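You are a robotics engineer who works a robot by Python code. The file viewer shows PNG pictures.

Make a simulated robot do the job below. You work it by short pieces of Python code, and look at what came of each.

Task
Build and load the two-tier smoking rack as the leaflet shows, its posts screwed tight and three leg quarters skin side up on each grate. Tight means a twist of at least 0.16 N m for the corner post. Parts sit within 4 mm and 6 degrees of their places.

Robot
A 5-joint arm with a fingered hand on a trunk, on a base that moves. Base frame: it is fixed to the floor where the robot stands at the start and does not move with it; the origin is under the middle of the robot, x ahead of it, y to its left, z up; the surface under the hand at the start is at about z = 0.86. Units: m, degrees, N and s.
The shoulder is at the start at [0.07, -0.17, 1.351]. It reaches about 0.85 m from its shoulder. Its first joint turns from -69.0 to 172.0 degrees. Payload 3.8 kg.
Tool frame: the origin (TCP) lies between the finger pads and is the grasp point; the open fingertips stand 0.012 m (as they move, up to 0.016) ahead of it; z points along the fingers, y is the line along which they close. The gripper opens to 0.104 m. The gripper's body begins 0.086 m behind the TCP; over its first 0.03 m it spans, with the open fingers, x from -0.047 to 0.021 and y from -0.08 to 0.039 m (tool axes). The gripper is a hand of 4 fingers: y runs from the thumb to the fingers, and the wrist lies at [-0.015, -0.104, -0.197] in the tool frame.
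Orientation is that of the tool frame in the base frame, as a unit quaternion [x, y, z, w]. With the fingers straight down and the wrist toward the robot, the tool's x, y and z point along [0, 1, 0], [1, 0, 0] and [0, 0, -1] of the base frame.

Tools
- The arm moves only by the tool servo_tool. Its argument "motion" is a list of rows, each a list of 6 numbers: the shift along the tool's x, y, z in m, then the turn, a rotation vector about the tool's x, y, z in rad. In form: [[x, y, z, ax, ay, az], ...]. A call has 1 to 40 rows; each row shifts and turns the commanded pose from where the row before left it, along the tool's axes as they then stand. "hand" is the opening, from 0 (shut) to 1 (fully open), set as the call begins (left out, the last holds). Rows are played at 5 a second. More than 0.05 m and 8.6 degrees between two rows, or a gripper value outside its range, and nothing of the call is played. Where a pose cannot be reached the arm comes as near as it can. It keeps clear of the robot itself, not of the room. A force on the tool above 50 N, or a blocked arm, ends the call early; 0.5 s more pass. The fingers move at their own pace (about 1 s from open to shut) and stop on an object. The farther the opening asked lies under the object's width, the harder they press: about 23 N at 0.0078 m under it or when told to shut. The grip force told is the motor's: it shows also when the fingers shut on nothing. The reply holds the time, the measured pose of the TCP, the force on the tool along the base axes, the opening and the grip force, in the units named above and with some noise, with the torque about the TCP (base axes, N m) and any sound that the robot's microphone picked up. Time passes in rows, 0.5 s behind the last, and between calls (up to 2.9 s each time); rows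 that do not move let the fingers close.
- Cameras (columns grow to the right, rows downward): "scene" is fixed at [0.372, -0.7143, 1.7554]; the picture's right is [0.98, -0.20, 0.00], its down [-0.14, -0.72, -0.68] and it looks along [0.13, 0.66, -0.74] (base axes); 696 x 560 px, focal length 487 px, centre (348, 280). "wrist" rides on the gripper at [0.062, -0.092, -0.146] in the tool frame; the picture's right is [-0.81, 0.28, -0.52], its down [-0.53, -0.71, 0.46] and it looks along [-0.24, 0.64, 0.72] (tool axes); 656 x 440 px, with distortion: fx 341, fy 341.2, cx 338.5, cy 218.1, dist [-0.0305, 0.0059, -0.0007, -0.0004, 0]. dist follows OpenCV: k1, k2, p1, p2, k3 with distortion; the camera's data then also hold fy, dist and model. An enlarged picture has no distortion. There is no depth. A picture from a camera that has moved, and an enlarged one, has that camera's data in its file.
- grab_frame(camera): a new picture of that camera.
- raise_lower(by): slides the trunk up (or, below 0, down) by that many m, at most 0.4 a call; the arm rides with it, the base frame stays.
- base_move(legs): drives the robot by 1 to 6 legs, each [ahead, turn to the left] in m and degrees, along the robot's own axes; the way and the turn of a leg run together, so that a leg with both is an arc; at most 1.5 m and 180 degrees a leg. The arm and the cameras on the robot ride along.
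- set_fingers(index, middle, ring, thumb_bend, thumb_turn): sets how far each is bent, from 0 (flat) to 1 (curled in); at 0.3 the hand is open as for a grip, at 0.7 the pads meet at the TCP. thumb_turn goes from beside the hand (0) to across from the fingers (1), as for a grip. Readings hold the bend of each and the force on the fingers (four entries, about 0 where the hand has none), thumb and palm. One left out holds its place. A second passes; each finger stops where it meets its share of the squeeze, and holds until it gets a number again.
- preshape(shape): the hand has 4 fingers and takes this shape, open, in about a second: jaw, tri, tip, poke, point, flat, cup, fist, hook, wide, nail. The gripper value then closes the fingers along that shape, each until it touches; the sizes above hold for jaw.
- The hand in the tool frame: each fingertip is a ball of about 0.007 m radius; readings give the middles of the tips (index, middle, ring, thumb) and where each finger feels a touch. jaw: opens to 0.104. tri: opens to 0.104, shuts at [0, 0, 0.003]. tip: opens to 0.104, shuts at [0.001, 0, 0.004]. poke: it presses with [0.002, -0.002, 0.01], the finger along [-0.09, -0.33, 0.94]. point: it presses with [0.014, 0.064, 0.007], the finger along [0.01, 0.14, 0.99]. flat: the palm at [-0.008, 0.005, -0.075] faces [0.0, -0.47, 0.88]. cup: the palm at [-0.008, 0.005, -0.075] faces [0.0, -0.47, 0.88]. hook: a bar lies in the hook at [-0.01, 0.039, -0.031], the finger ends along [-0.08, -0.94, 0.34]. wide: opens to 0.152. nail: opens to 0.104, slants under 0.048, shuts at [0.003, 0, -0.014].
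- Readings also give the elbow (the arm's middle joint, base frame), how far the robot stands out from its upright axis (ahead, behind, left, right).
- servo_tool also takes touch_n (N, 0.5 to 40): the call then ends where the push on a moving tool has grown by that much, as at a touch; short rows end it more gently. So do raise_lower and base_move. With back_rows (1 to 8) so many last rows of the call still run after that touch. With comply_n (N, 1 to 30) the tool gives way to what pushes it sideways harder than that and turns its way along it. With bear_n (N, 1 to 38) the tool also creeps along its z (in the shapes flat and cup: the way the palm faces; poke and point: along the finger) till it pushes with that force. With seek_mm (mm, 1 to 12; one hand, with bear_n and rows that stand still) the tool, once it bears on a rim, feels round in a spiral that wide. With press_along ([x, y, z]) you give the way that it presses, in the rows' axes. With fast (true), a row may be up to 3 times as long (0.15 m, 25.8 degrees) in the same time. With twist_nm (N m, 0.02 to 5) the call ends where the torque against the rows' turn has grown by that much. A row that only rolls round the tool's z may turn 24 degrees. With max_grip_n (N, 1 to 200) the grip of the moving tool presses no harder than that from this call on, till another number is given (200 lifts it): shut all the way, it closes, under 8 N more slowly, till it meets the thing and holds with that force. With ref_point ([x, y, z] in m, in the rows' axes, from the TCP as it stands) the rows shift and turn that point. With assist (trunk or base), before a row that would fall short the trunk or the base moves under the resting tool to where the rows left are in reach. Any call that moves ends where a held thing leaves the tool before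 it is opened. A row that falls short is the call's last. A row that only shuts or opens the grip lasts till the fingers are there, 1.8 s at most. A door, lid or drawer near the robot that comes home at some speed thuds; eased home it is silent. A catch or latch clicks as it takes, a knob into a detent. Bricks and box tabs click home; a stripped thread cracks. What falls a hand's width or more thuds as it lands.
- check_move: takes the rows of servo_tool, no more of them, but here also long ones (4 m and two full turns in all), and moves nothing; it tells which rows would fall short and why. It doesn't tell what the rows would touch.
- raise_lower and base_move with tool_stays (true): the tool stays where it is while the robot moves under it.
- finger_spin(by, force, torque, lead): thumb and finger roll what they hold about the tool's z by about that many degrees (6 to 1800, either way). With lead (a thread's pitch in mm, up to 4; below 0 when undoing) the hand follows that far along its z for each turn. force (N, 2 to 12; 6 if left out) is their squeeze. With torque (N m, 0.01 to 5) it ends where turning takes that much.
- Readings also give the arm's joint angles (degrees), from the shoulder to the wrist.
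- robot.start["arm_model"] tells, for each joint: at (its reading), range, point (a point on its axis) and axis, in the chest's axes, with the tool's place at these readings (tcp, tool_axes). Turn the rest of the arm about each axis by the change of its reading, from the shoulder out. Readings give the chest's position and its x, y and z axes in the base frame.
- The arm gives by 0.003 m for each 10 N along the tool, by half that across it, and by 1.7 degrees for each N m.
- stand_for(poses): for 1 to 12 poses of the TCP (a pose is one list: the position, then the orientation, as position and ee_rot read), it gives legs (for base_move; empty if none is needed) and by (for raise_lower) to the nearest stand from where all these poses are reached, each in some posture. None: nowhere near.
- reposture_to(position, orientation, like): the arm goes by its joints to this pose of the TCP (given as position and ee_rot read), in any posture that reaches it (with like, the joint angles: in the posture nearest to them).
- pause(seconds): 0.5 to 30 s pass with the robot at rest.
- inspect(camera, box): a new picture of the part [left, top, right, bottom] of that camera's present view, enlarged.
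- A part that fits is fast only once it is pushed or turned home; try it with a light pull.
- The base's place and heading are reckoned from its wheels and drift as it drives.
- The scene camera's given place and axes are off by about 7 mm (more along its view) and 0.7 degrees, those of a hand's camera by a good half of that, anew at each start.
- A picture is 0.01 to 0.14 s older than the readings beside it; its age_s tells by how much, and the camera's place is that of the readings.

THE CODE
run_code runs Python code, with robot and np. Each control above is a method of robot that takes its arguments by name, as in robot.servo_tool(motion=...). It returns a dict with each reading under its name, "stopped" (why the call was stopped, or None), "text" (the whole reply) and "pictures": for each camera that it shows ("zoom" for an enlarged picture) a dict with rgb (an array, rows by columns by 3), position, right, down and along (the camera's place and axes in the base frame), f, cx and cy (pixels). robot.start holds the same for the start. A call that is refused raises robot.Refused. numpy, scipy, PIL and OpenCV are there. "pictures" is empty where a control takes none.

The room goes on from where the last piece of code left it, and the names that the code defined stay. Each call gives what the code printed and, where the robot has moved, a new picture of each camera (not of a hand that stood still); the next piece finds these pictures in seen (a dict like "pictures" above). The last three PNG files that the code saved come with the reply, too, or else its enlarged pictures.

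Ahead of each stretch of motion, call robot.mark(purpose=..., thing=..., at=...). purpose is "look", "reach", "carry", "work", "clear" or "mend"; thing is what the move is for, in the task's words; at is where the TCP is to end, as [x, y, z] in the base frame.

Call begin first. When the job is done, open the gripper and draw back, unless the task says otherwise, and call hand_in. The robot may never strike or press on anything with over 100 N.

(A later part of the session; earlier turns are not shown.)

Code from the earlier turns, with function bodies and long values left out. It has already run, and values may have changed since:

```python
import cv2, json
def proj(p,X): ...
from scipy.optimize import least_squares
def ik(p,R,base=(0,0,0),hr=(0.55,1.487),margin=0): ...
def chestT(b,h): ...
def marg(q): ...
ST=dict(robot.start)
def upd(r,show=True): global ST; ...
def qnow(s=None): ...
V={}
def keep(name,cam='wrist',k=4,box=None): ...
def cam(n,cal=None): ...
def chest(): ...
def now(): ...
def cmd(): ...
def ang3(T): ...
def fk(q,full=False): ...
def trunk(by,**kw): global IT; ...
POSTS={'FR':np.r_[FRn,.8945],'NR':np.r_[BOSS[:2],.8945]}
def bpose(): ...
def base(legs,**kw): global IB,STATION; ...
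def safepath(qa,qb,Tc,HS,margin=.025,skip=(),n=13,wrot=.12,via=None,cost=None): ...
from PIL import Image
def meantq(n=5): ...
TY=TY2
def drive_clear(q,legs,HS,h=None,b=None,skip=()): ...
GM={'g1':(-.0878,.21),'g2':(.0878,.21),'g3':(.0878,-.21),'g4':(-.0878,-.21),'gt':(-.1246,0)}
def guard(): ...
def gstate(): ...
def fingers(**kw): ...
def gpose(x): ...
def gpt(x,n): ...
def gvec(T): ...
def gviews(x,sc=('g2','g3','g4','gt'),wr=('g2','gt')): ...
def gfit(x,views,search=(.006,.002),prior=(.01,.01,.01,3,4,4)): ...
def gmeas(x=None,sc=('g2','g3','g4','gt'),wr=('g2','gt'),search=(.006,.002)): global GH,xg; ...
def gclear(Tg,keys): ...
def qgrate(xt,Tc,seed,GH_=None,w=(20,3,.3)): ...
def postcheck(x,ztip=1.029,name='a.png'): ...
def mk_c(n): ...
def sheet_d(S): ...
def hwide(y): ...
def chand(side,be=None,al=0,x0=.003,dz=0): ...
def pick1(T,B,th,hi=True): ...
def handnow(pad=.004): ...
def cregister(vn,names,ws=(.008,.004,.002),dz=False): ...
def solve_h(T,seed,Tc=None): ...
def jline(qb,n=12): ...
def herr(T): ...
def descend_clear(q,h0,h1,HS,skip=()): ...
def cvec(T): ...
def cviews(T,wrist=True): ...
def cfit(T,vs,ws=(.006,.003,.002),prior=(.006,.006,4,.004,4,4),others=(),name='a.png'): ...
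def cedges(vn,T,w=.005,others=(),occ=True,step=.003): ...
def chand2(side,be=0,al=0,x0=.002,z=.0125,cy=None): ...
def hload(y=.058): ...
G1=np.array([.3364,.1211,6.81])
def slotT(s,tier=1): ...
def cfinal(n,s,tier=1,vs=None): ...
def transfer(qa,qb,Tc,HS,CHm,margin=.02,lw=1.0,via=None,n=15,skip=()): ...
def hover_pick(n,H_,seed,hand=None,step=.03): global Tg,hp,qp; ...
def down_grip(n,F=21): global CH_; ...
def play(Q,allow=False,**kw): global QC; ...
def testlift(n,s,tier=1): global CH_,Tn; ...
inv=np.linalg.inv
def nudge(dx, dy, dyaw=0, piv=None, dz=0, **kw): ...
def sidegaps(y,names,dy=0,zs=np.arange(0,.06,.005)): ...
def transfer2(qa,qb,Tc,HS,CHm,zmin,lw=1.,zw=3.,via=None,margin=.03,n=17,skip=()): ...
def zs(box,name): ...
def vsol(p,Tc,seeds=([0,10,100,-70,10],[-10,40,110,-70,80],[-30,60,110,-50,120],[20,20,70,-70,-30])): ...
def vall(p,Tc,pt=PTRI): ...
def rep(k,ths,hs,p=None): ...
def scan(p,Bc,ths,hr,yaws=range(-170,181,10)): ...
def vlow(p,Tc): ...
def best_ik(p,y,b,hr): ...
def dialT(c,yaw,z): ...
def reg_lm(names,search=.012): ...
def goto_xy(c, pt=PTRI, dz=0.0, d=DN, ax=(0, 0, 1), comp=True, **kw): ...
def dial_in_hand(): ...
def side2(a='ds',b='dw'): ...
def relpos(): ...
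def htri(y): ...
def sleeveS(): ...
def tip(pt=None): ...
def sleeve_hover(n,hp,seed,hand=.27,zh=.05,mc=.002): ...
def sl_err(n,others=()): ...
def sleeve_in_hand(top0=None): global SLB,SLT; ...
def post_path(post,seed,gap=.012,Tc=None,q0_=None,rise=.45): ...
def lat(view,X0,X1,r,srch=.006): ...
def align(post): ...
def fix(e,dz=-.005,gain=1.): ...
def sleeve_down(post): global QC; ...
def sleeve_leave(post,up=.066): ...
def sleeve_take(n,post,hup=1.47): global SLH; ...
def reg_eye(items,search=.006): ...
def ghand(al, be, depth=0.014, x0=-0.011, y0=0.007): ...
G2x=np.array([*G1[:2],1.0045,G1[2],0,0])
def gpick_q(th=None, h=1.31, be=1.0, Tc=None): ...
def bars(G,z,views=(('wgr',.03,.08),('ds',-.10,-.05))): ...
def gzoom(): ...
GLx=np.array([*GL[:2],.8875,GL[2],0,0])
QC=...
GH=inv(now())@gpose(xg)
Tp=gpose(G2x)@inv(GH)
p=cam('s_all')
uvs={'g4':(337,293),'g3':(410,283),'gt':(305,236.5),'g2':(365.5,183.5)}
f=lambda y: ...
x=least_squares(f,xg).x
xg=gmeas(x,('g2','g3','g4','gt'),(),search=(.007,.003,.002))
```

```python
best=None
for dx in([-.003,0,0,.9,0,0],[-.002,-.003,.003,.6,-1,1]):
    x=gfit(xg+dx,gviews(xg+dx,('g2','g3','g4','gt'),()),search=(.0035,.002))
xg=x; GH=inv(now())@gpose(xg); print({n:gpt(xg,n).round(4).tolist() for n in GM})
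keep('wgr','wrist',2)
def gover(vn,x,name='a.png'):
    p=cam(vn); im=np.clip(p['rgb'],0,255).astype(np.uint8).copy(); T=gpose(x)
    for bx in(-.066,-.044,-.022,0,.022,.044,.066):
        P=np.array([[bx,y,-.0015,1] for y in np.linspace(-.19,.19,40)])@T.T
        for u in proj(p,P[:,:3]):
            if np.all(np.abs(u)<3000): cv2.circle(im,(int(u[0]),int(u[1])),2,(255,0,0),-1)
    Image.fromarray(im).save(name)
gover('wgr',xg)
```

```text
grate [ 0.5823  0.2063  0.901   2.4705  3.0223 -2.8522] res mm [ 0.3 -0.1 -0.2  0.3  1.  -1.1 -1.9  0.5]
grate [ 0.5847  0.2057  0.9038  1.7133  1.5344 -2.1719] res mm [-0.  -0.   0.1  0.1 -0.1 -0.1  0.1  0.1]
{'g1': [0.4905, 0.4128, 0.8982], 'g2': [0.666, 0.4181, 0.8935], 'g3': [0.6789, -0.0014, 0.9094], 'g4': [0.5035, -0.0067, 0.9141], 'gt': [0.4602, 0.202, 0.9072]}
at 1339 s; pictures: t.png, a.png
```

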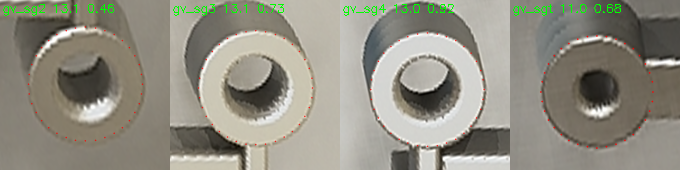

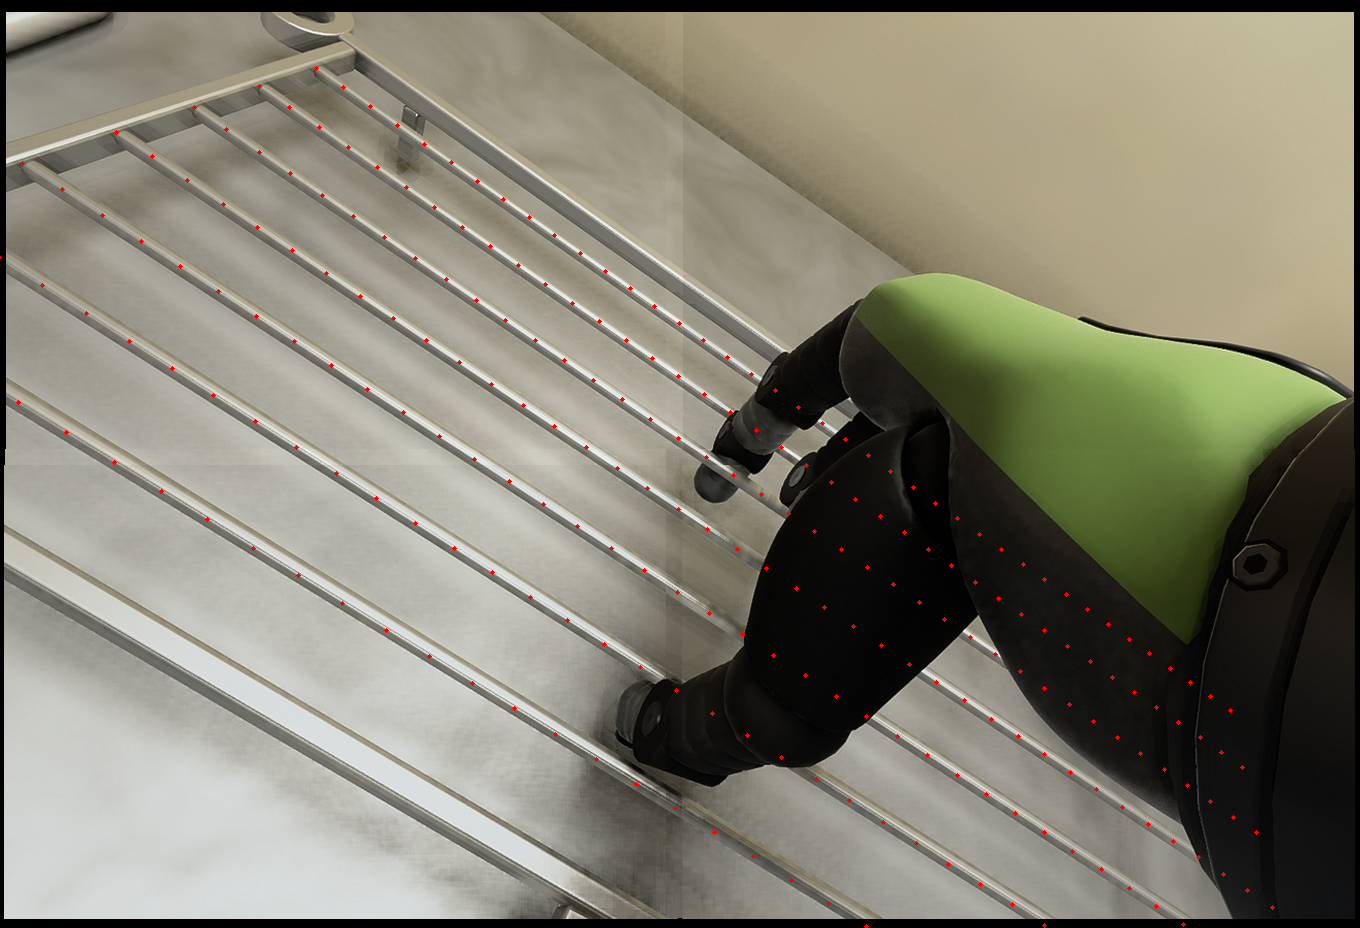

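```python
B=np.array(bpose()[:2]); print(bpose())
G2x=np.array([*G1[:2],1.0045,G1[2],0,0]); xt=G2x+[0,0,.043,0,0,0]
Th=gpose(xt)@inv(GH); print(Th[:3,3],ang3(Th))
for th in np.arange(-12,12,1.):
    s=''
    for h in(1.44,1.487):
        q,x=qgrate(xt,chestT((*B,th),h),[0,-12,115,-80,-14],w=(10,10,10)); s+=f'| h{h} {q.round().astype(int).tolist()} m{marg(q):.0f} err{(x[3:]-xt[3:]).round(1)} '
    print(th,s)
```

```text
(np.float64(-0.13045883490755647), np.float64(0.22746389124287258), np.float64(9.068058229696545))
[0.3268 0.127  1.0394] (np.float64(13.293159187502395), np.float64(2.4097777748004594), np.float64(5.22532049340694))
-12.0 | h1.44 [4, -22, 115, -86, -29] m1 err[-0.3  0.7 -0.5] | h1.487 [1, -21, 109, -77, -29] m2 err[-1.2  1.  -1.8] 
-11.0 | h1.44 [3, -21, 116, -86, -27] m2 err[-0.6  0.6 -0.9] | h1.487 [0, -20, 110, -77, -28] m3 err[-1.4  1.  -2.2] 
-10.0 | h1.44 [3, -20, 117, -86, -26] m3 err[-0.8  0.5 -1.3] | h1.487 [0, -19, 110, -77, -27] m4 err[-1.6  1.1 -2.4] 
-9.0 | h1.44 [3, -19, 117, -86, -25] m4 err[-1.   0.6 -1.6] | h1.487 [0, -18, 111, -77, -25] m5 err[-1.8  1.1 -2.7] 
-8.0 | h1.44 [3, -18, 118, -86, -24] m5 err[-1.3  0.7 -1.9] | h1.487 [0, -17, 112, -77, -24] m6 err[-2.   1.1 -3. ] 
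-7.0 | h1.44 [2, -17, 119, -86, -23] m6 err[-1.5  0.7 -2.3] | h1.487 [-1, -16, 112, -77, -23] m7 err[-2.2  1.1 -3.3] 
-6.0 | h1.44 [2, -16, 119, -86, -21] m7 err[-1.7  0.8 -2.6] | h1.487 [-1, -15, 113, -77, -21] m8 err[-2.4  1.1 -3.5] 
-5.0 | h1.44 [2, -14, 120, -86, -20] m9 err[-2.   0.8 -2.9] | h1.487 [-1, -14, 113, -77, -20] m9 err[-2.6  1.1 -3.8] 
-4.0 | h1.44 [2, -13, 121, -86, -19] m10 err[-2.2  0.8 -3.3] | h1.487 [-1, -13, 114, -76, -19] m10 err[-2.8  1.1 -4.1] 
-3.0 | h1.44 [1, -12, 121, -86, -17] m11 err[-2.4  0.8 -3.6] | h1.487 [-2, -12, 115, -76, -17] m11 err[-3.   1.  -4.3] 
-2.0 | h1.44 [1, -11, 122, -86, -16] m12 err[-2.7  0.8 -3.9] | h1.487 [-2, -10, 115, -76, -16] m13 err[-3.2  0.9 -4.6] 
-1.0 | h1.44 [1, -10, 122, -86, -14] m13 err[-2.9  0.7 -4.2] | h1.487 [-3, -9, 116, -76, -15] m14 err[-3.4  0.9 -4.8] 
0.0 | h1.44 [0, -9, 123, -86, -13] m14 err[-3.2  0.6 -4.5] | h1.487 [-3, -8, 116, -76, -13] m15 err[-3.6  0.7 -5.1] 
1.0 | h1.44 [0, -8, 124, -86, -12] m15 err[-3.4  0.5 -4.9] | h1.487 [-3, -7, 117, -76, -12] m16 err[-3.8  0.6 -5.3] 
2.0 | h1.44 [-1, -6, 124, -86, -10] m17 err[-3.6  0.4 -5.2] | h1.487 [-4, -6, 118, -76, -10] m17 err[-4.   0.5 -5.6] 
3.0 | h1.44 [-1, -5, 125, -85, -9] m18 err[-3.9  0.3 -5.5] | h1.487 [-5, -5, 118, -75, -9] m18 err[-4.1  0.3 -5.8] 
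4.0 | h1.44 [-2, -4, 125, -85, -7] m19 err[-4.1  0.1 -5.8] | h1.487 [-5, -4, 119, -75, -7] m19 err[-4.3  0.1 -6. ] 
5.0 | h1.44 [-2, -3, 126, -85, -5] m18 err[-4.4 -0.1 -6. ] | h1.487 [-6, -2, 119, -75, -5] m21 err[-4.5 -0.1 -6.2] 
6.0 | h1.44 [-3, -1, 127, -85, -4] m17 err[-4.6 -0.3 -6.3] | h1.487 [-6, -1, 120, -74, -4] m22 err[-4.7 -0.3 -6.4] 
7.0 | h1.44 [-4, 0, 127, -84, -2] m17 err[-4.8 -0.6 -6.5] | h1.487 [-7, 0, 120, -74, -2] m23 err[-4.8 -0.6 -6.5] 
8.0 | h1.44 [-4, 1, 128, -84, 0] m16 err[-5.  -0.8 -6.8] | h1.487 [-8, 1, 121, -74, 0] m23 err[-5.  -0.8 -6.7] 
9.0 | h1.44 [-5, 3, 128, -84, 1] m16 err[-5.2 -1.1 -7. ] | h1.487 [-8, 3, 121, -73, 1] m23 err[-5.1 -1.1 -6.8] 
10.0 | h1.44 [-6, 4, 129, -83, 3] m15 err[-5.4 -1.4 -7.2] | h1.487 [-9, 4, 122, -73, 3] m22 err[-5.3 -1.4 -6.9] 
11.0 | h1.44 [-7, 6, 130, -83, 5] m14 err[-5.6 -1.8 -7.3] | h1.487 [-10, 5, 122, -72, 5] m22 err[-5.4 -1.7 -7. ]
at 1339 s; pictures: none, as the robot has not moved
```

```python
def scanT(T,Bc,ths,hr=(1.15,1.487),mg=4):
    return [(th,h,q,m) for th in ths for h,q,m in ik(T[:3,3],T[:3,:3],(*Bc,th),hr=hr,margin=mg)]
def fmt(o): return ' '.join(f'{th:.0f}:h{h:.2f}{q.round().astype(int).tolist()}m{m:.0f}' for th,h,q,m in o)
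print('here',fmt(scanT(Th,B,np.arange(-20,70,2.))))
for bx in(-.15,-.2,-.25,-.3):
    for by in(.05,.12,.19,.26,.33):
        o=scanT(Th,(bx,by),np.arange(-20,70,1.))
        if o: o.sort(key=lambda x:-x[3]); print(bx,by,len(o),fmt(o[:1]),'th range',min(x[0] for x in o),max(x[0] for x in o))
```

```text
here -8:h1.35[12, -19, 127, -104, -22]m4 30:h1.41[-51, 95, 139, -55, 111]m5 32:h1.43[-50, 85, 137, -54, 103]m7 34:h1.45[-49, 75, 133, -53, 94]m11
-0.15 0.05 28 48:h1.48[-21, 30, 127, -74, 56]m17 th range 35.0 61.0
-0.15 0.12 6 18:h1.42[0, -2, 128, -89, 6]m16 th range 18.0 50.0
-0.15 0.19 20 41:h1.47[-47, 68, 130, -54, 93]m14 th range -5.0 41.0
-0.15 0.26 22 33:h1.48[-48, 73, 124, -43, 91]m18 th range 12.0 33.0
-0.15 0.33 23 15:h1.40[-49, 109, 128, -34, 114]m16 th range 3.0 25.0
-0.2 0.05 8 33:h1.47[-1, 11, 115, -76, 25]m29 th range 29.0 63.0
-0.2 0.12 15 14:h1.40[11, -4, 119, -90, 2]m19 th range 13.0 53.0
-0.2 0.19 30 44:h1.48[-49, 78, 121, -47, 105]m17 th range -7.0 44.0
-0.2 0.26 23 36:h1.48[-50, 80, 117, -37, 101]m16 th range 14.0 36.0
-0.2 0.33 24 12:h1.35[-47, 127, 121, -25, 129]m19 th range 6.0 29.0
-0.25 0.05 4 26:h1.44[13, 4, 107, -81, 15]m27 th range 25.0 64.0
-0.25 0.12 16 11:h1.38[21, -6, 109, -90, 0]m17 th range 9.0 55.0
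-0.25 0.19 31 47:h1.49[-52, 83, 112, -39, 113]m14 th range -9.0 47.0
-0.25 0.26 24 21:h1.36[-51, 131, 117, -28, 140]m15 th range 16.0 39.0
-0.25 0.33 25 15:h1.35[-48, 128, 112, -18, 132]m18 th range 9.0 33.0
-0.3 0.05 1 22:h1.48[20, 1, 88, -69, 10]m24 th range 22.0 22.0
-0.3 0.12 12 8:h1.37[30, -8, 95, -86, -2]m15 th range 6.0 56.0
-0.3 0.19 31 49:h1.48[-54, 90, 103, -31, 121]m12 th range -10.0 49.0
-0.3 0.26 26 43:h1.49[-52, 88, 98, -23, 114]m14 th range 18.0 43.0
-0.3 0.33 28 18:h1.34[-49, 128, 102, -11, 135]m17 th range 11.0 38.0
at 1339 s; pictures: none, as the robot has not moved
```

```python
print(fmt(scanT(Th,B,np.arange(31,40,1.))))
def gplan(Tc,qa,hsol_seed=None):
    h_,qe=solve_h(Th,[-49,72,131,-52,92],Tc); xa=gvec(Tc@fk(qa)@GH); xe=gvec(Tc@fk(qe)@GH); print('h',round(h_,3),qe.round(),round(marg(qe)),xa.round(3),xe.round(3))
    def cost(T,s): x=gvec(T@GH); return np.r_[.03*(x[4:]-xa[4:]*(1-min(1,3*s))),4*max(0,min(xa[2],xe[2],1.075)-x[2])]
    Q=safepath(qa,qe,Tc,hwide(.04),margin=.03,n=17,cost=cost)
    for q in Q[::5]: Tg_=Tc@fk(q)@GH; print('  ',q.round(),gvec(Tg_).round(3),gclear(Tg_,['pFL','pNL','pFR','pNR','wall']))
    return Q,h_,qe
Q,h_,qe=gplan(chestT((*B,34.3),1.486),qnow())
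for th in np.linspace(9,34.3,6):
    Tg_=chestT((*B,th),1.486)@fk(qnow())@GH; print(round(th),gclear(Tg_,['pFL','pNL','pFR','wall','leaf']))
print(drive_clear(qnow(),[[0,25]],hwide(.04),h=1.486))
```

```text
31:h1.42[-51, 90, 138, -55, 107]m6 32:h1.43[-50, 85, 137, -54, 103]m7 33:h1.44[-50, 80, 135, -54, 98]m9 34:h1.45[-49, 75, 133, -53, 94]m11 35:h1.47[-47, 68, 131, -51, 88]m13
h 1.456 [-48.  73. 133. -52.  92.] 11 [ 0.526  0.513  1.078 26.945  1.532 -2.178] [ 0.336  0.121  1.078  6.81   0.    -0.   ]
   path clearance (0.0356, 'pFL') margin 6
   [ 38.  -2.  63. -64.   3.] [ 0.526  0.513  1.078 26.945  1.532 -2.178] {'pFL': 0.107, 'pNL': 0.221, 'pFR': 0.359, 'pNR': 0.452, 'wall': 0.119}
   [ 29.   0.  79. -69.   7.] [ 0.501  0.465  1.075 22.555  1.08  -1.346] {'pFL': 0.064, 'pNL': 0.176, 'pFR': 0.303, 'pNR': 0.389, 'wall': 0.165}
   [ 20.   3.  93. -74.  11.] [ 0.474  0.417  1.078 18.062  0.565 -0.789] {'pFL': 0.04, 'pNL': 0.133, 'pFR': 0.252, 'pNR': 0.325, 'wall': 0.215}
   [ 12.   6. 105. -79.  17.] [ 0.448  0.37   1.084 13.01   0.147 -0.358] {'pFL': 0.049, 'pNL': 0.098, 'pFR': 0.212, 'pNR': 0.264, 'wall': 0.266}
   [  4.  11. 115. -81.  25.] [ 0.421  0.32   1.085  7.362 -0.018 -0.018] {'pFL': 0.071, 'pNL': 0.073, 'pFR': 0.185, 'pNR': 0.203, 'wall': 0.304}
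   [ -5.  17. 124. -81.  35.] [0.388 0.268 1.08  1.823 0.006 0.112] {'pFL': 0.074, 'pNL': 0.065, 'pFR': 0.13, 'pNR': 0.144, 'wall': 0.326}
   [-17.  24. 131. -80.  46.] [ 0.35   0.217  1.075 -2.219  0.007  0.023] {'pFL': 0.048, 'pNL': 0.053, 'pFR': 0.073, 'pNR': 0.098, 'wall': 0.358}
   [-29.  34. 137. -75.  58.] [ 0.318  0.174  1.074 -3.474 -0.041 -0.048] {'pFL': 0.018, 'pNL': 0.03, 'pFR': 0.059, 'pNR': 0.077, 'wall': 0.393}
   [-38.  46. 138. -69.  71.] [ 0.305  0.145  1.075 -1.664 -0.105  0.029] {'pFL': 0.028, 'pNL': 0.018, 'pFR': 0.056, 'pNR': 0.053, 'wall': 0.417}
   [-45.  61. 136. -60.  83.] [ 0.316  0.127  1.076  2.484 -0.266  0.053] {'pFL': 0.028, 'pNL': 0.028, 'pFR': 0.038, 'pNR': 0.038, 'wall': 0.423}
9 {'pFL': 0.094, 'pNL': 0.251, 'pFR': 0.085, 'wall': 0.143, 'leaf': 0.072}
14 {'pFL': 0.092, 'pNL': 0.232, 'pFR': 0.136, 'wall': 0.15, 'leaf': 0.101}
19 {'pFL': 0.064, 'pNL': 0.219, 'pFR': 0.191, 'wall': 0.149, 'leaf': 0.16}
24 {'pFL': 0.052, 'pNL': 0.212, 'pFR': 0.247, 'wall': 0.132, 'leaf': 0.23}
29 {'pFL': 0.07, 'pNL': 0.213, 'pFR': 0.303, 'wall': 0.122, 'leaf': 0.302}
34 {'pFL': 0.107, 'pNL': 0.221, 'pFR': 0.359, 'wall': 0.119, 'leaf': 0.361}
((0.1198, 'pFL'), array([-0.13 ,  0.227, 34.543]))
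at 1339 s; pictures: none, as the robot has not moved
```

```python
guard()
r=trunk(1.486-chest()[2,3]); gstate()
assert not r['stopped'] and ST['finger forces'][4]>9
r=base([[0,float((34.7-bpose()[2])/1.019)]]); gstate()
print(gvec(now()@GH))
xg=gmeas(None,('g1','g3','g4','gt'),(),search=(.008,.003))
```

```text
t 1341.5 stop None p [0.5859, 0.208, 1.0667] yaw 7.6 zax [ 0.     0.058 -0.998] F [-0.2, -0.2, -8.9] Tq [0.02, 0.07, 0.02] w 0.06 g 12.7 q [38.3, -2.1, 0.0, 62.5, 0.0, -63.2, 2.6] chest [-0.1185, 0.2317, 1.4858]
   trunk ['touch: [[0.0076, 0.035, -0.0039], -, [-0.028, 0.0305, -0.0062], [0.0023, -0.0361, -0.0069]]']
   ff [6.9, 0.0, 6.3, 0.0, 12.6, 0.1] bend [0.47, 1.0, 0.53, 0.5, 0.99] cont [[2.5, -1.7, -8.9], None, [-0.1, 1.1, -8.1], [-0.2, 1.9, -8.9]] F [-0.01, 0.0, -2.1] Tq [0.02, 0.07, 0.02] ang [8.3 0.5 3.2]
t 1343.6 stop None p [0.531, 0.5054, 1.0676] yaw 32.2 zax [-0.023  0.054 -0.998] F [-0.1, 0.5, -9.3] Tq [0.01, 0.04, 0.03] w 0.06 g 12.9 q [38.4, -2.1, 0.0, 62.4, 0.0, -63.2, 2.6] chest [-0.1189, 0.2347, 1.4869]
   base [-0.1283  0.2298 34.1284] ['touch: [[0.0077, 0.0351, -0.0038], -, [-0.0283, 0.0311, -0.0068], [0.002, -0.0356, -0.007]]']
   ff [6.6, 0.0, 6.4, 0.0, 12.4, 0.1] bend [0.47, 1.0, 0.53, 0.5, 0.99] cont [[1.4, -1.6, -8.3], None, [-0.4, 1.7, -8.7], [-0.5, 2.4, -9.0]] F [-0.01, 0.0, -2.1] Tq [0.01, 0.04, 0.03] ang [33.3  0.4  3.2]
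[ 0.5281  0.5125  1.0751 26.7753  1.7215 -2.2147]
grate [ 0.5271  0.5106  1.0765 26.5795  1.7678 -2.6626] res mm [-0.  -0.2  0.   0.1 -0.1 -0.4  0.1  0.7]
   eyelets {'g1': [0.3545, 0.6588, 1.0694], 'g2': [0.5114, 0.7373, 1.064], 'g3': [0.6997, 0.3624, 1.0835], 'g4': [0.5427, 0.2838, 1.0889], 'gt': [0.4157, 0.4548, 1.0803]}
at 1344 s; pictures: scene, wrist, t.png
```

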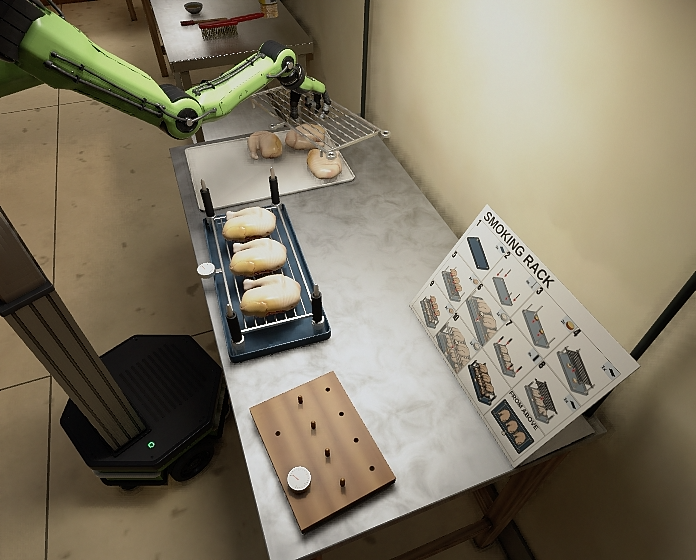

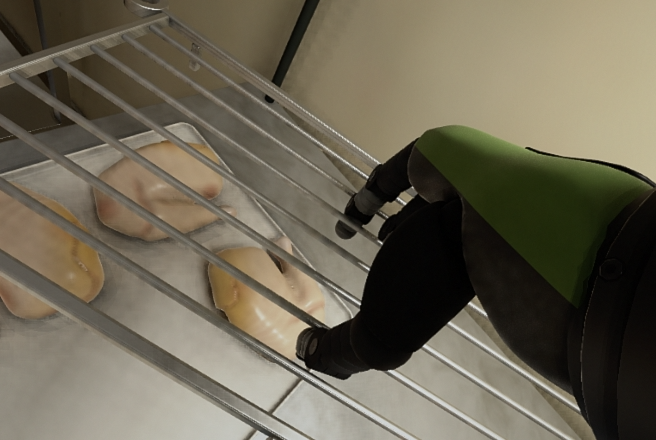

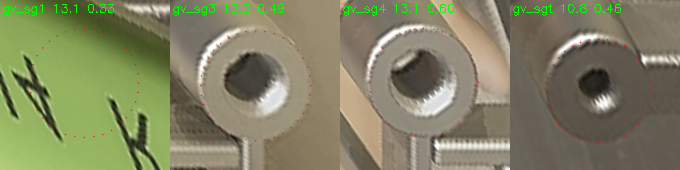

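```python
guard()
GH=inv(Th)@gpose(xt)
Q,h_,qe=gplan(chest(),QC)
assert min(marg(q) for q in Q)>3
r=play(Q,step=.025,ang=4,hold=1,free=False); gstate()
print(gvec(now()@GH))
xg=gmeas(None,('g1','g2','g3','g4'),(),search=(.008,.003))
```

```text
h 1.46 [-48.  71. 132. -52.  90.] 12 [ 0.53   0.512  1.073 26.716  1.711 -2.297] [ 0.336  0.121  1.074  6.81  -0.     0.   ]
   path clearance (0.0358, 'pFL') margin 6
   [ 39.  -2.  62. -63.   3.] [ 0.53   0.512  1.073 26.716  1.711 -2.297] {'pFL': 0.106, 'pNL': 0.223, 'pFR': 0.359, 'pNR': 0.453, 'wall': 0.115}
   [ 29.   0.  78. -69.   7.] [ 0.506  0.466  1.074 22.324  1.199 -1.427] {'pFL': 0.067, 'pNL': 0.18, 'pFR': 0.304, 'pNR': 0.391, 'wall': 0.161}
   [ 20.   3.  93. -74.  11.] [ 0.478  0.419  1.079 17.845  0.632 -0.829] {'pFL': 0.042, 'pNL': 0.138, 'pFR': 0.254, 'pNR': 0.328, 'wall': 0.211}
   [ 13.   6. 105. -79.  17.] [ 0.452  0.371  1.085 12.836  0.171 -0.371] {'pFL': 0.048, 'pNL': 0.103, 'pFR': 0.213, 'pNR': 0.267, 'wall': 0.262}
   [  5.  11. 115. -81.  25.] [ 0.425  0.322  1.085  7.247 -0.02  -0.022] {'pFL': 0.068, 'pNL': 0.076, 'pFR': 0.185, 'pNR': 0.206, 'wall': 0.3}
   [ -5.  16. 123. -81.  35.] [ 0.392  0.27   1.079  1.758 -0.001  0.11 ] {'pFL': 0.076, 'pNL': 0.065, 'pFR': 0.132, 'pNR': 0.146, 'wall': 0.322}
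   [-17.  24. 131. -79.  46.] [ 0.354  0.219  1.074 -2.268  0.011  0.027] {'pFL': 0.049, 'pNL': 0.055, 'pFR': 0.073, 'pNR': 0.099, 'wall': 0.354}
   [-28.  34. 136. -75.  58.] [ 0.321  0.176  1.073 -3.54  -0.03  -0.043] {'pFL': 0.018, 'pNL': 0.032, 'pFR': 0.057, 'pNR': 0.077, 'wall': 0.389}
   [-38.  45. 138. -68.  70.] [ 0.307  0.147  1.074 -1.747 -0.107  0.024] {'pFL': 0.026, 'pNL': 0.016, 'pFR': 0.054, 'pNR': 0.053, 'wall': 0.414}
   [-44.  59. 136. -60.  81.] [ 0.317  0.129  1.073  2.429 -0.275  0.042] {'pFL': 0.025, 'pNL': 0.026, 'pFR': 0.035, 'pNR': 0.036, 'wall': 0.421}
t 1348.8 stop None p [0.3331, 0.1201, 1.068] yaw 11.9 zax [ 0.021  0.099 -0.995] F [-0.1, -0.2, -9.3] Tq [0.02, 0.08, 0.01] w 0.06 g 12.8 q [-48.0, 70.9, 0.0, 132.3, 0.0, -52.1, 90.1] chest [-0.1194, 0.2308, 1.4893]
   rows 22 now [0.3257 0.1231 1.0665] err [ 3.5  1.9  1.  -0.6  0.1 -4.4] ['touch: [[0.0075, 0.0348, -0.0027], -, [-0.0274, 0.032, -0.0083], [0.0021, -0.0364, -0.007]]']
   ff [7.0, 0.0, 5.7, 0.0, 12.2, 0.0] bend [0.47, 1.0, 0.53, 0.5, 0.99] cont [[2.5, -2.4, -7.6], None, [0.8, 4.3, -9.9], [-0.4, 1.6, -9.0]] F [-0.01, 0.0, -2.1] Tq [0.02, 0.08, 0.01] ang [13.   2.4  5.2]
[ 0.3353  0.1171  1.0746  6.5613  0.0589 -0.0038]
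grate [ 0.3338  0.1169  1.0806  6.3064  3.7301 -1.7503] res mm [ 0.6  0.3 -0.9 -0.4  0.3  0.7 -0.2 -0.5]
   eyelets {'g1': [0.2232, 0.3158, 1.0799], 'g2': [0.3974, 0.3351, 1.0685], 'g3': [0.4443, -0.0821, 1.0813], 'g4': [0.2702, -0.1013, 1.0927], 'gt': [0.2102, 0.1032, 1.0887]}
at 1349 s; pictures: scene, wrist, t.png
```

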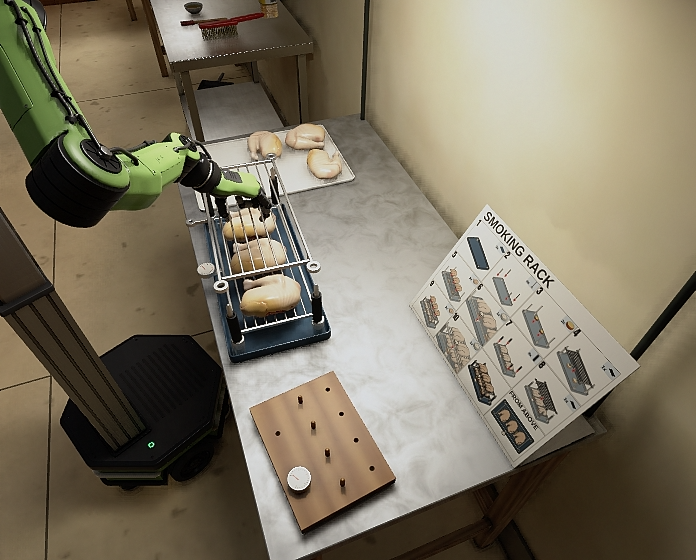

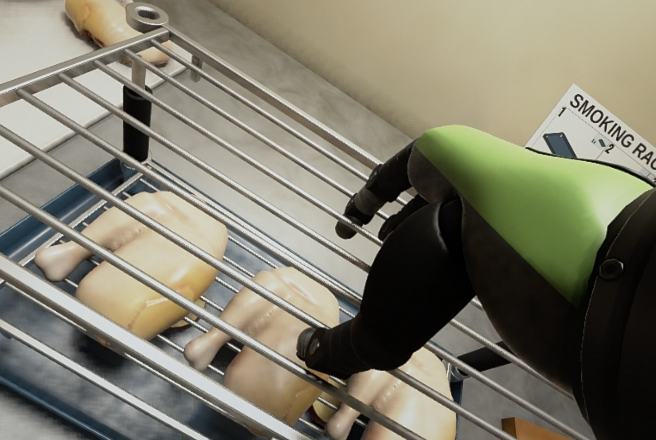

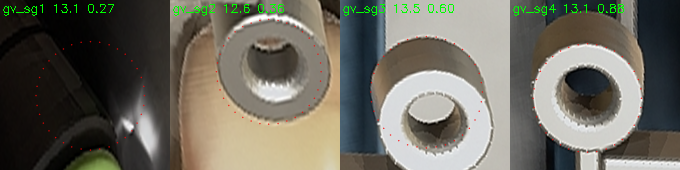

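```python
def ginit(uvs,x0):
    keep('s1x','scene',1); p=cam('s1x'); xh=gvec(now()@GH0)
    f=lambda y:np.r_[np.concatenate([(proj(p,gpt(y,n))[0]-u) for n,u in uvs.items()]),(y[:3]-xh[:3])*500,(y[4]-xh[4])*.5]
    x=least_squares(f,x0).x; print(x); return x
GH0=inv(Th)@gpose(xt)
x=ginit({'g3':(314,267),'g4':(221.5,287),'gt':(191,222),'g2':(271,157)},gvec(now()@GH0))
xg=gmeas(x,('g2','g3','g4','gt'),('g2',),search=(.005,.002))
keep('wgr','wrist',2); gover('wgr',xg)
```

```text
[ 0.3355  0.1169  1.0744  6.2666  0.5631 -2.9519]
grate [ 0.3339  0.1168  1.0738  6.353  -0.4974 -2.2746] res mm [ 0.2  0.8 -0.  -0.4  0.1  1.7 -0.2 -0.4 -0.  -0.2]
   eyelets {'g1': [0.2235, 0.3156, 1.0647], 'g2': [0.398, 0.3351, 1.0662], 'g3': [0.4443, -0.082, 1.0829], 'g4': [0.2698, -0.1015, 1.0813], 'gt': [0.2101, 0.103, 1.0727]}
at 1349 s; pictures: t.png, a.png
```

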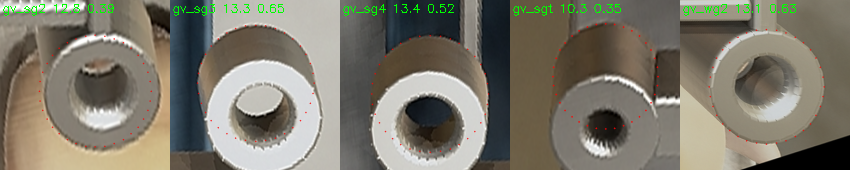

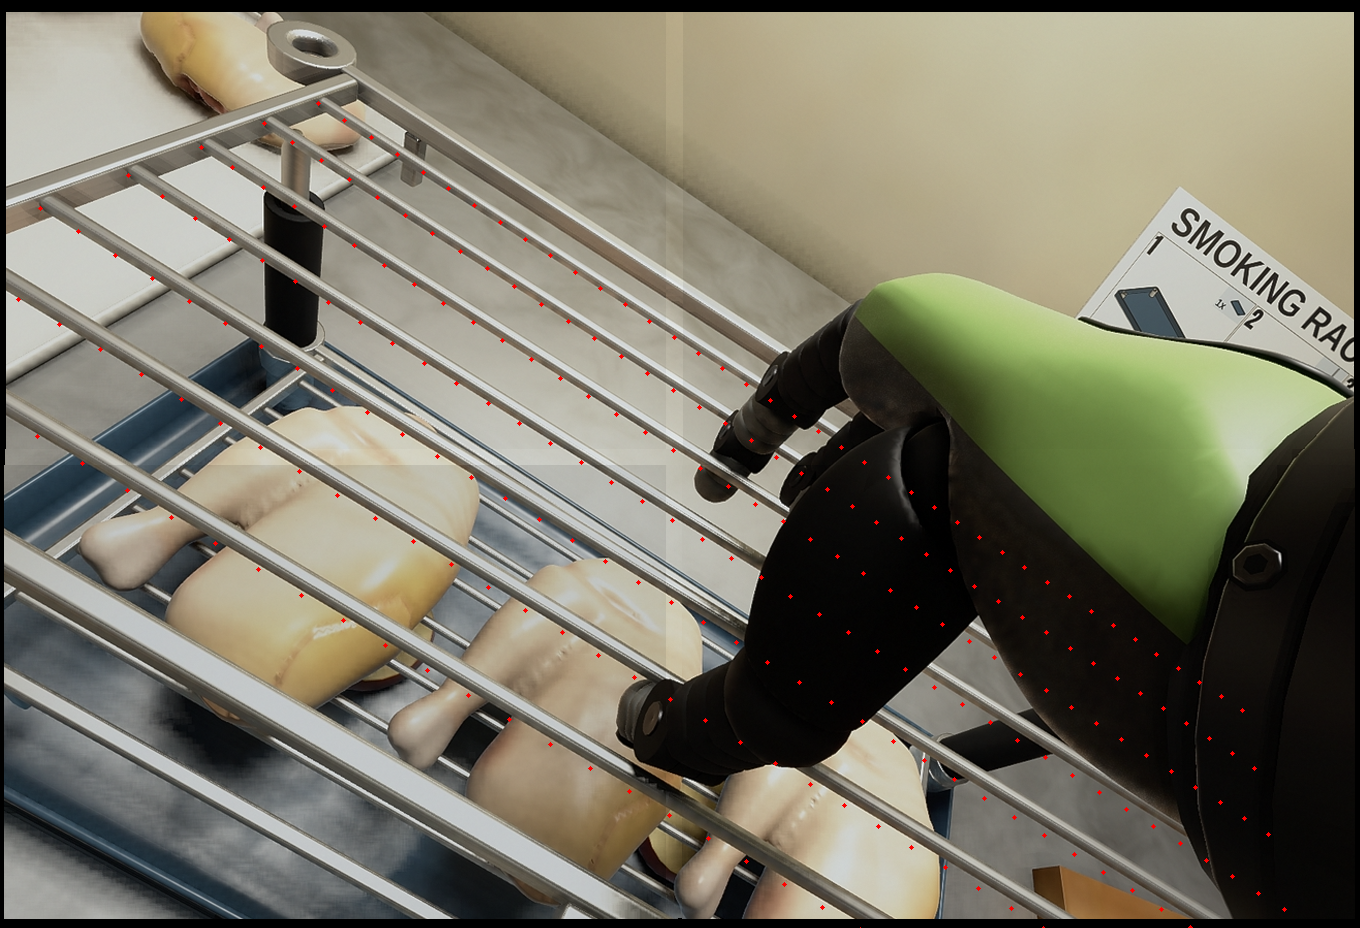

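```python
xg=gmeas(x,('g2','g3','g4','gt'),('g2',),search=(.0018,.0015))
gover('wgr',xg)
```

```text
grate [ 0.3349  0.1192  1.0717  6.0518  0.6736 -2.4808] res mm [-0.7 -0.8 -0.1  0.3 -0.1 -0.8  1.7  0.2  0.1  0.3]
   eyelets {'g1': [0.2253, 0.3186, 1.0637], 'g2': [0.3999, 0.3371, 1.0616], 'g3': [0.4444, -0.0802, 1.0798], 'g4': [0.2698, -0.0987, 1.0819], 'gt': [0.211, 0.1061, 1.0732]}
at 1349 s; pictures: t.png, a.png
```

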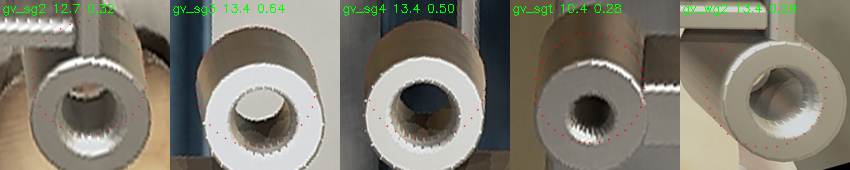

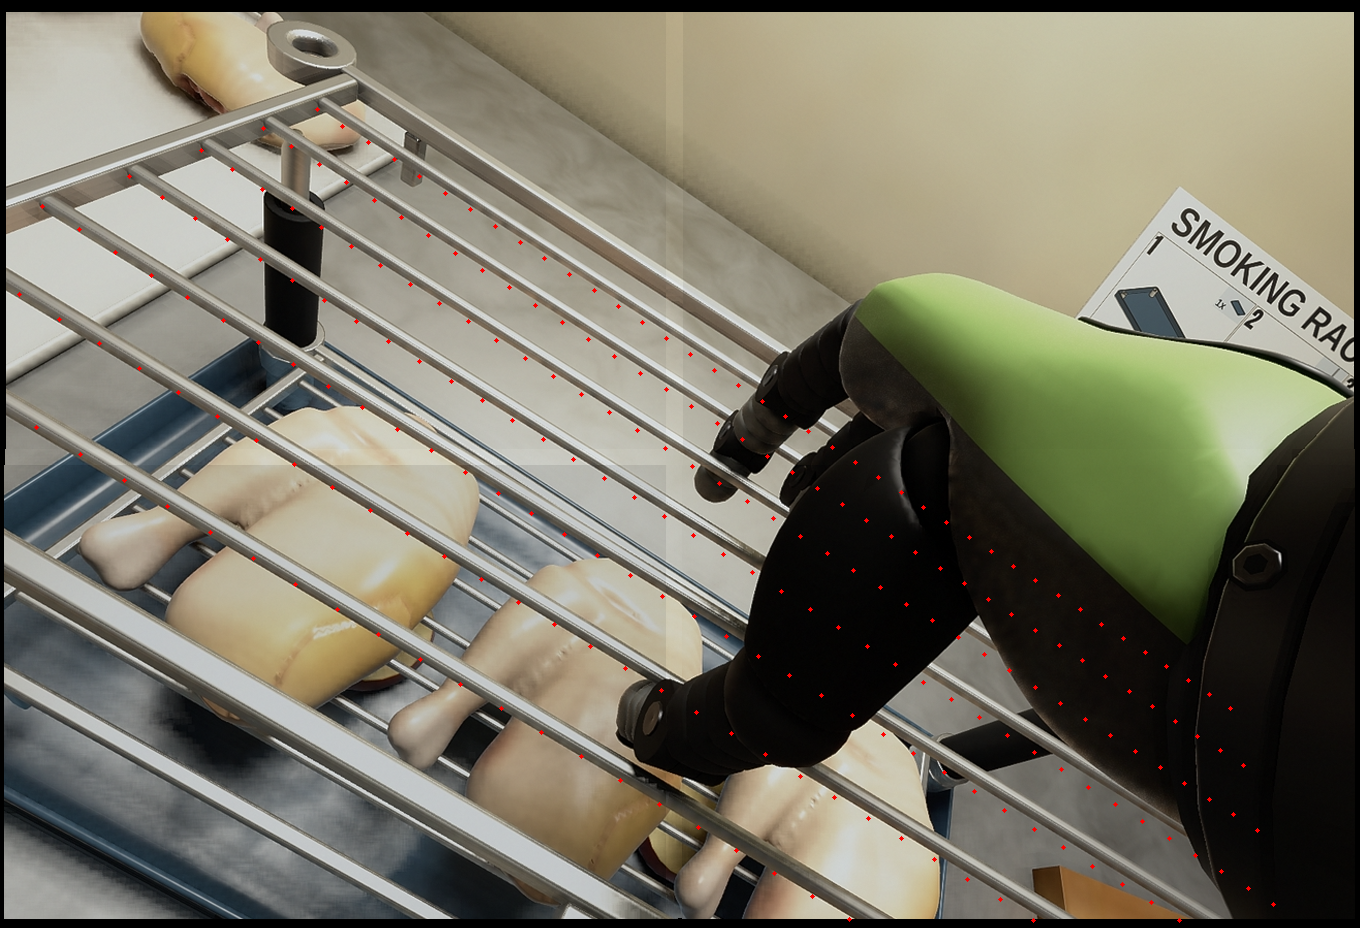

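```python
xg=gmeas(xg+[0,0,.006,0,0,-.3],('g2','g3','g4','gt'),(),search=(.003,.0015))
xg=gmeas(xg,('g2','g3','g4','gt'),('g2',),search=(.004,.0015))
gover('wgr',xg)
```

```text
grate [ 0.3347  0.118   1.0786  6.1417  0.1862 -3.0207] res mm [-0.1  0.1  0.  -0.1 -0.1  0.2  0.2 -0.1]
   eyelets {'g1': [0.2249, 0.3171, 1.0678], 'g2': [0.3995, 0.3359, 1.0672], 'g3': [0.4445, -0.0811, 1.0893], 'g4': [0.2699, -0.0999, 1.0899], 'gt': [0.2108, 0.1047, 1.079]}
grate [ 0.3346  0.1185  1.0776  6.1591  0.3396 -3.1379] res mm [-0.2  0.8 -0.   0.1 -0.1 -0.1  0.2  0.   0.  -0.4]
   eyelets {'g1': [0.2247, 0.3176, 1.0667], 'g2': [0.3993, 0.3364, 1.0656], 'g3': [0.4445, -0.0805, 1.0886], 'g4': [0.2699, -0.0993, 1.0896], 'gt': [0.2107, 0.1052, 1.0784]}
at 1349 s; pictures: t.png, a.png
```

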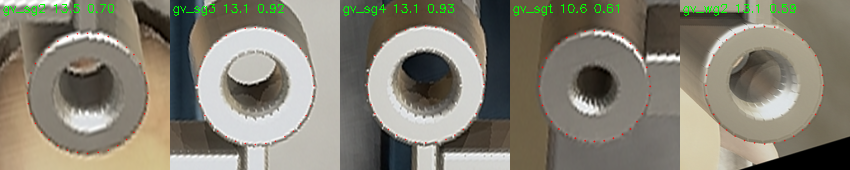

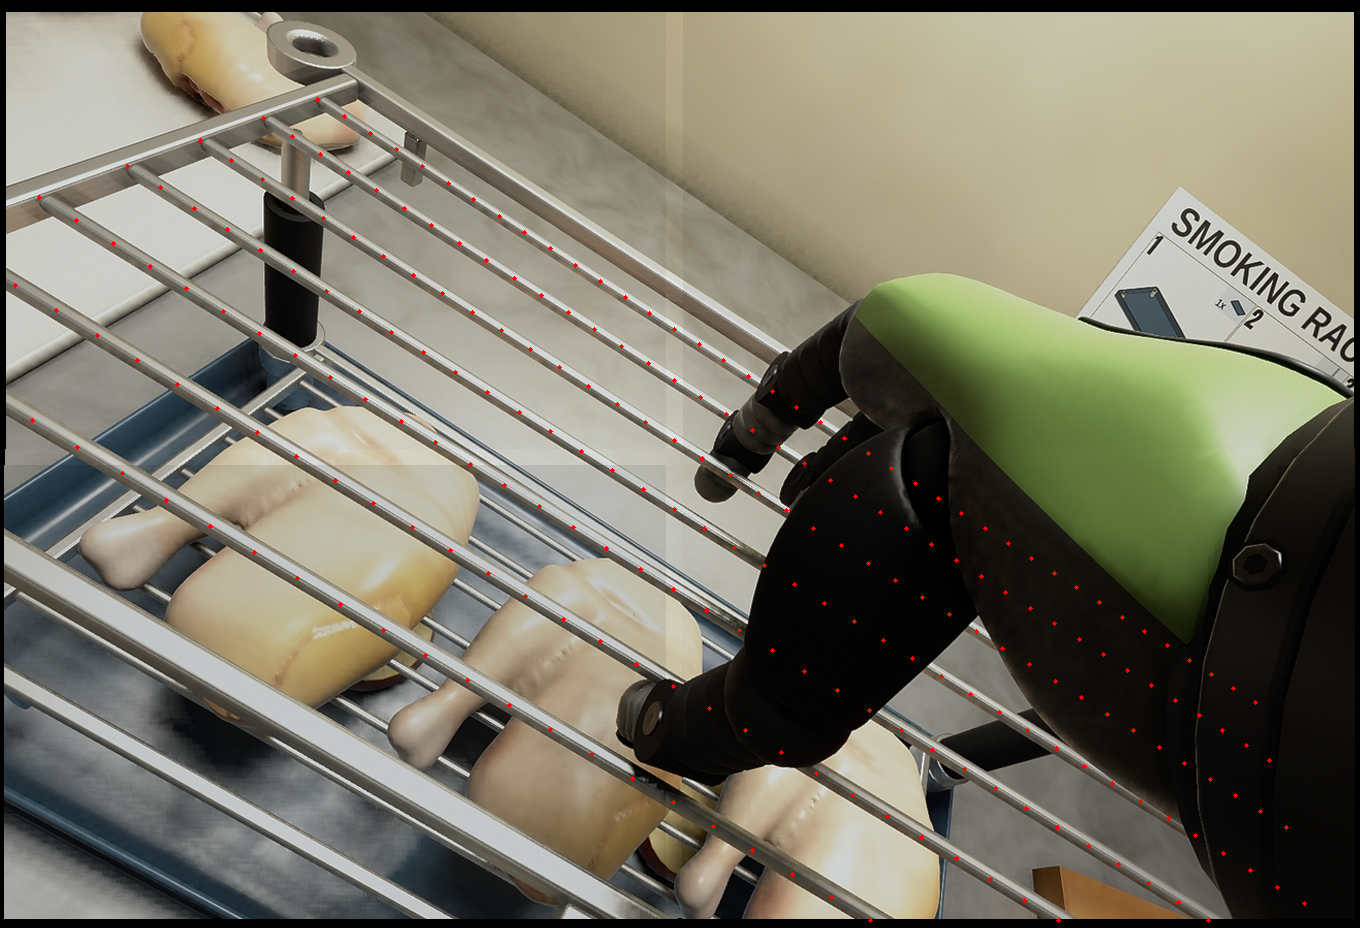

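```python
PN=globals().get('PN'); print(PN)
PC=np.mean([POSTS[k][:2] for k in POSTS],0); print(PC,G1)
def gerr(x): return {n:((gpt(x,n)+gpose(x)[:3,2]*-.008)[:2]*1e3-POSTS[PN[n]][:2]*1e3).round(1).tolist()+[round((gpt(x,n)[2]-.008-1.029)*1e3,1)] for n in PN}
print(gerr(xg))
for roll in(-3,-2,-1,0):
    Tt=gpose([*PC,1.06,TY,0,roll])@inv(GH); Tcmd=Tt@inv(now())@cmd()
    h_,q_=solve_h(Tt,qnow()); print(roll,round(h_,3),q_.round(1),round(marg(q_)),'z at this trunk',round(1.06+chest()[2,3]-h_,4))
print(qnow(),QC)
```

```text
{'g1': 'NL', 'g2': 'FL', 'g3': 'FR', 'g4': 'NR'}
[0.3356 0.122 ] [0.3364 0.1211 6.81  ]
{'g1': [1.4, -3.0, np.float64(29.7)], 'g2': [1.3, -4.6, np.float64(28.6)], 'g3': [-3.3, -4.9, np.float64(51.6)], 'g4': [-3.4, -3.0, np.float64(52.6)]}
-3 1.467 [-47.8  71.3 132.7 -52.   90. ] 11 z at this trunk 1.0808
-2 1.473 [-47.2  69.  131.3 -50.1  88.2] 13 z at this trunk 1.0741
-1 1.48 [-46.8  66.9 129.9 -48.1  86.8] 14 z at this trunk 1.0677
0 1.486 [-46.5  65.2 128.6 -46.1  85.6] 15 z at this trunk 1.0616
[-48.   70.9 132.3 -52.1  90.1] [-47.951   71.0562 132.2028 -51.7943  90.095 ]
at 1349 s; pictures: none, as the robot has not moved
```

```python
guard()
def gcorr(roll,gain=1.,comp=.6):
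    Tt=gpose([*PC,1.06,TY,0,roll])@inv(GH); h_,q_=solve_h(Tt,qnow()); qn=qnow()
    return play(jline(QC*comp+qn*(1-comp)+gain*(q_-qn),6),step=.008,ang=2,hold=1,free=False)
r=gcorr(-1); gstate()
x=gvec(now()@GH); print(gerr(x)); gap=min(v[2] for v in gerr(x).values())*1e-3
r=trunk(-(gap-.014)); gstate()
xg=gmeas(None,('g2','g3','g4','gt'),('g2',),search=(.004,.0015)); print(gerr(xg))
```

```text
t 1350.7 stop None p [0.3331, 0.1241, 1.0584] yaw 12.5 zax [ 0.021  0.134 -0.991] F [0.5, -0.7, -9.0] Tq [0.02, 0.05, 0.0] w 0.06 g 12.8 q [-46.8, 66.6, 0.0, 130.3, 0.0, -48.5, 86.5] chest [-0.1192, 0.2309, 1.4884]
   rows 4 now [0.325  0.1277 1.0574] err [-1.   2.   0.4 -1.5  0.9 -3.9] ['touch: [[0.0076, 0.0349, -0.0031], -, [-0.0274, 0.0306, -0.0077], [0.0024, -0.0362, -0.007]]']
   ff [6.8, 0.1, 5.6, 0.0, 12.3, 0.0] bend [0.47, 1.0, 0.53, 0.5, 0.99] cont [[2.6, -2.3, -8.0], None, [0.8, 2.9, -9.3], [-0.1, 1.8, -9.0]] F [-0.01, 0.0, -2.1] Tq [0.02, 0.05, 0.0] ang [13.5  2.9  7.3]
{'g1': [-1.3, 0.7, np.float64(27.7)], 'g2': [-1.6, 0.9, np.float64(27.6)], 'g3': [-2.0, 0.5, np.float64(35.0)], 'g4': [-1.9, 0.6, np.float64(35.1)]}
t 1351.6 stop None p [0.3331, 0.1247, 1.0451] yaw 12.5 zax [ 0.021  0.134 -0.991] F [-0.1, -0.8, -9.5] Tq [0.05, 0.05, -0.01] w 0.06 g 12.3 q [-46.9, 67.0, 0.0, 130.3, 0.0, -48.4, 86.9] chest [-0.1212, 0.2312, 1.4746]
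   trunk ['touch: [[0.0062, 0.0349, -0.0034], -, [-0.0282, 0.0303, -0.0084], [0.0022, -0.0361, -0.0073]]']
   ff [6.8, 0.0, 5.8, 0.0, 12.1, 0.0] bend [0.47, 1.0, 0.53, 0.5, 0.99] cont [[1.2, -2.3, -8.3], None, [0.0, 2.6, -10.0], [-0.3, 1.9, -9.3]] F [-0.01, 0.0, -2.1] Tq [0.05, 0.05, -0.01] ang [13.6  2.9  7.4]
grate [ 0.3341  0.1233  1.0541  6.7446 -0.1062 -1.2319] res mm [-0.3 -0.3 -0.2 -0.   0.   0.1  0.4 -0.2  0.1  0.3]
   eyelets {'g1': [0.2223, 0.3215, 1.0494], 'g2': [0.3966, 0.3421, 1.0498], 'g3': [0.4459, -0.0749, 1.0588], 'g4': [0.2716, -0.0955, 1.0585], 'gt': [0.2104, 0.1086, 1.0539]}
{'g1': [-1.0, 1.2, np.float64(12.4)], 'g2': [-1.3, 1.3, np.float64(12.8)], 'g3': [-1.8, 0.9, np.float64(21.8)], 'g4': [-1.7, 1.1, np.float64(21.5)]}
at 1352 s; pictures: scene, wrist, t.png
```

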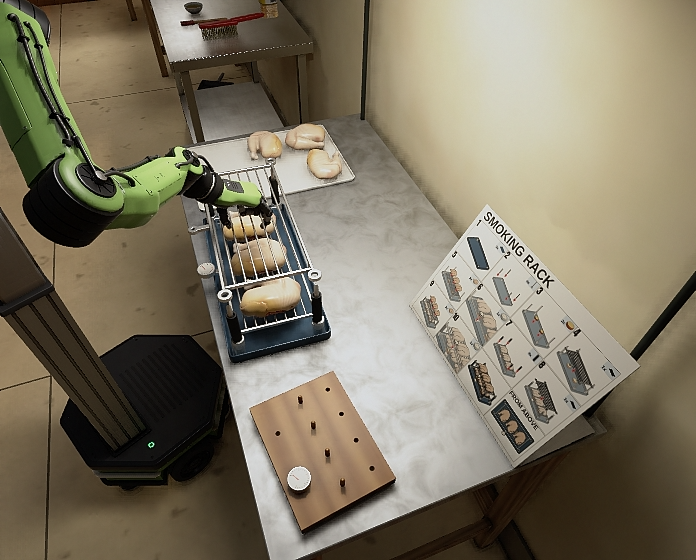

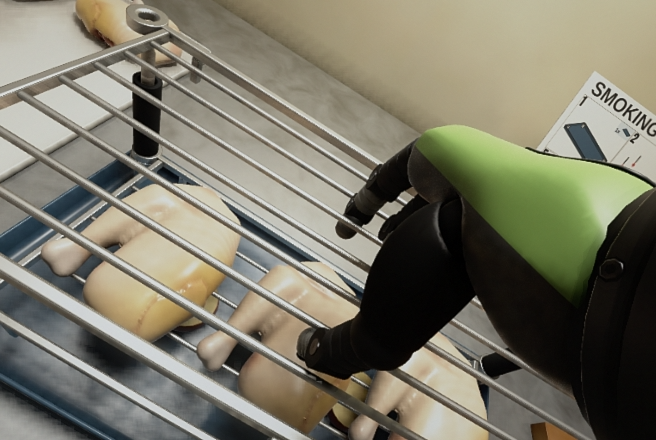

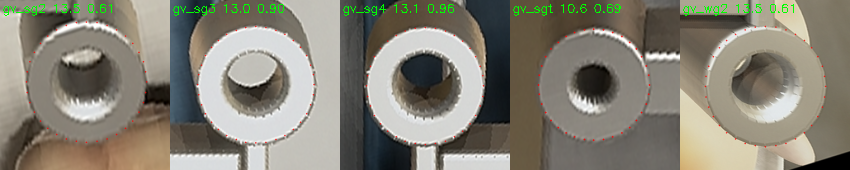

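```python
print(xg, bpose(), qnow(), QC)
```

```text
[ 0.3341  0.1233  1.0541  6.7446 -0.1062 -1.2319] (np.float64(-0.12927924164459764), np.float64(0.2260425800362553), np.float64(34.12948818662755)) [-46.9  67.  130.3 -48.4  86.9] [-46.791   67.036  129.8905 -47.9126  86.7855]
at 1352 s; pictures: none, as the robot has not moved
```

```python
xg=gmeas(xg); print(xg, gerr(xg)); postcheck(xg); gstate()
```

```text
grate [ 0.333   0.1202  1.0568  7.0627  0.176  -1.3279] res mm [-2.6 -0.2  0.  -0.1 -0.4  0.3 -1.6 -0.1  0.1  0.3  0.3 -4.5]
   eyelets {'g1': [0.22, 0.3178, 1.0522], 'g2': [0.3943, 0.3394, 1.0517], 'g3': [0.4459, -0.0773, 1.0614], 'g4': [0.2717, -0.0989, 1.062], 'gt': [0.2093, 0.1049, 1.0572]}
[ 0.333   0.1202  1.0568  7.0627  0.176  -1.3279] {'g1': [-3.3, -2.5, np.float64(15.2)], 'g2': [-3.7, -1.4, np.float64(14.7)], 'g3': [-1.9, -1.5, np.float64(24.4)], 'g4': [-1.6, -2.3, np.float64(25.0)]}
   ff [6.8, 0.0, 5.8, 0.0, 12.1, 0.0] bend [0.47, 1.0, 0.53, 0.5, 0.99] cont [[1.2, -2.3, -8.3], None, [0.0, 2.6, -10.0], [-0.3, 1.9, -9.3]] F [-0.01, 0.0, -2.1] Tq [0.05, 0.05, -0.01] ang [13.6  2.9  7.4]
at 1352 s; pictures: t.png, a.png
```

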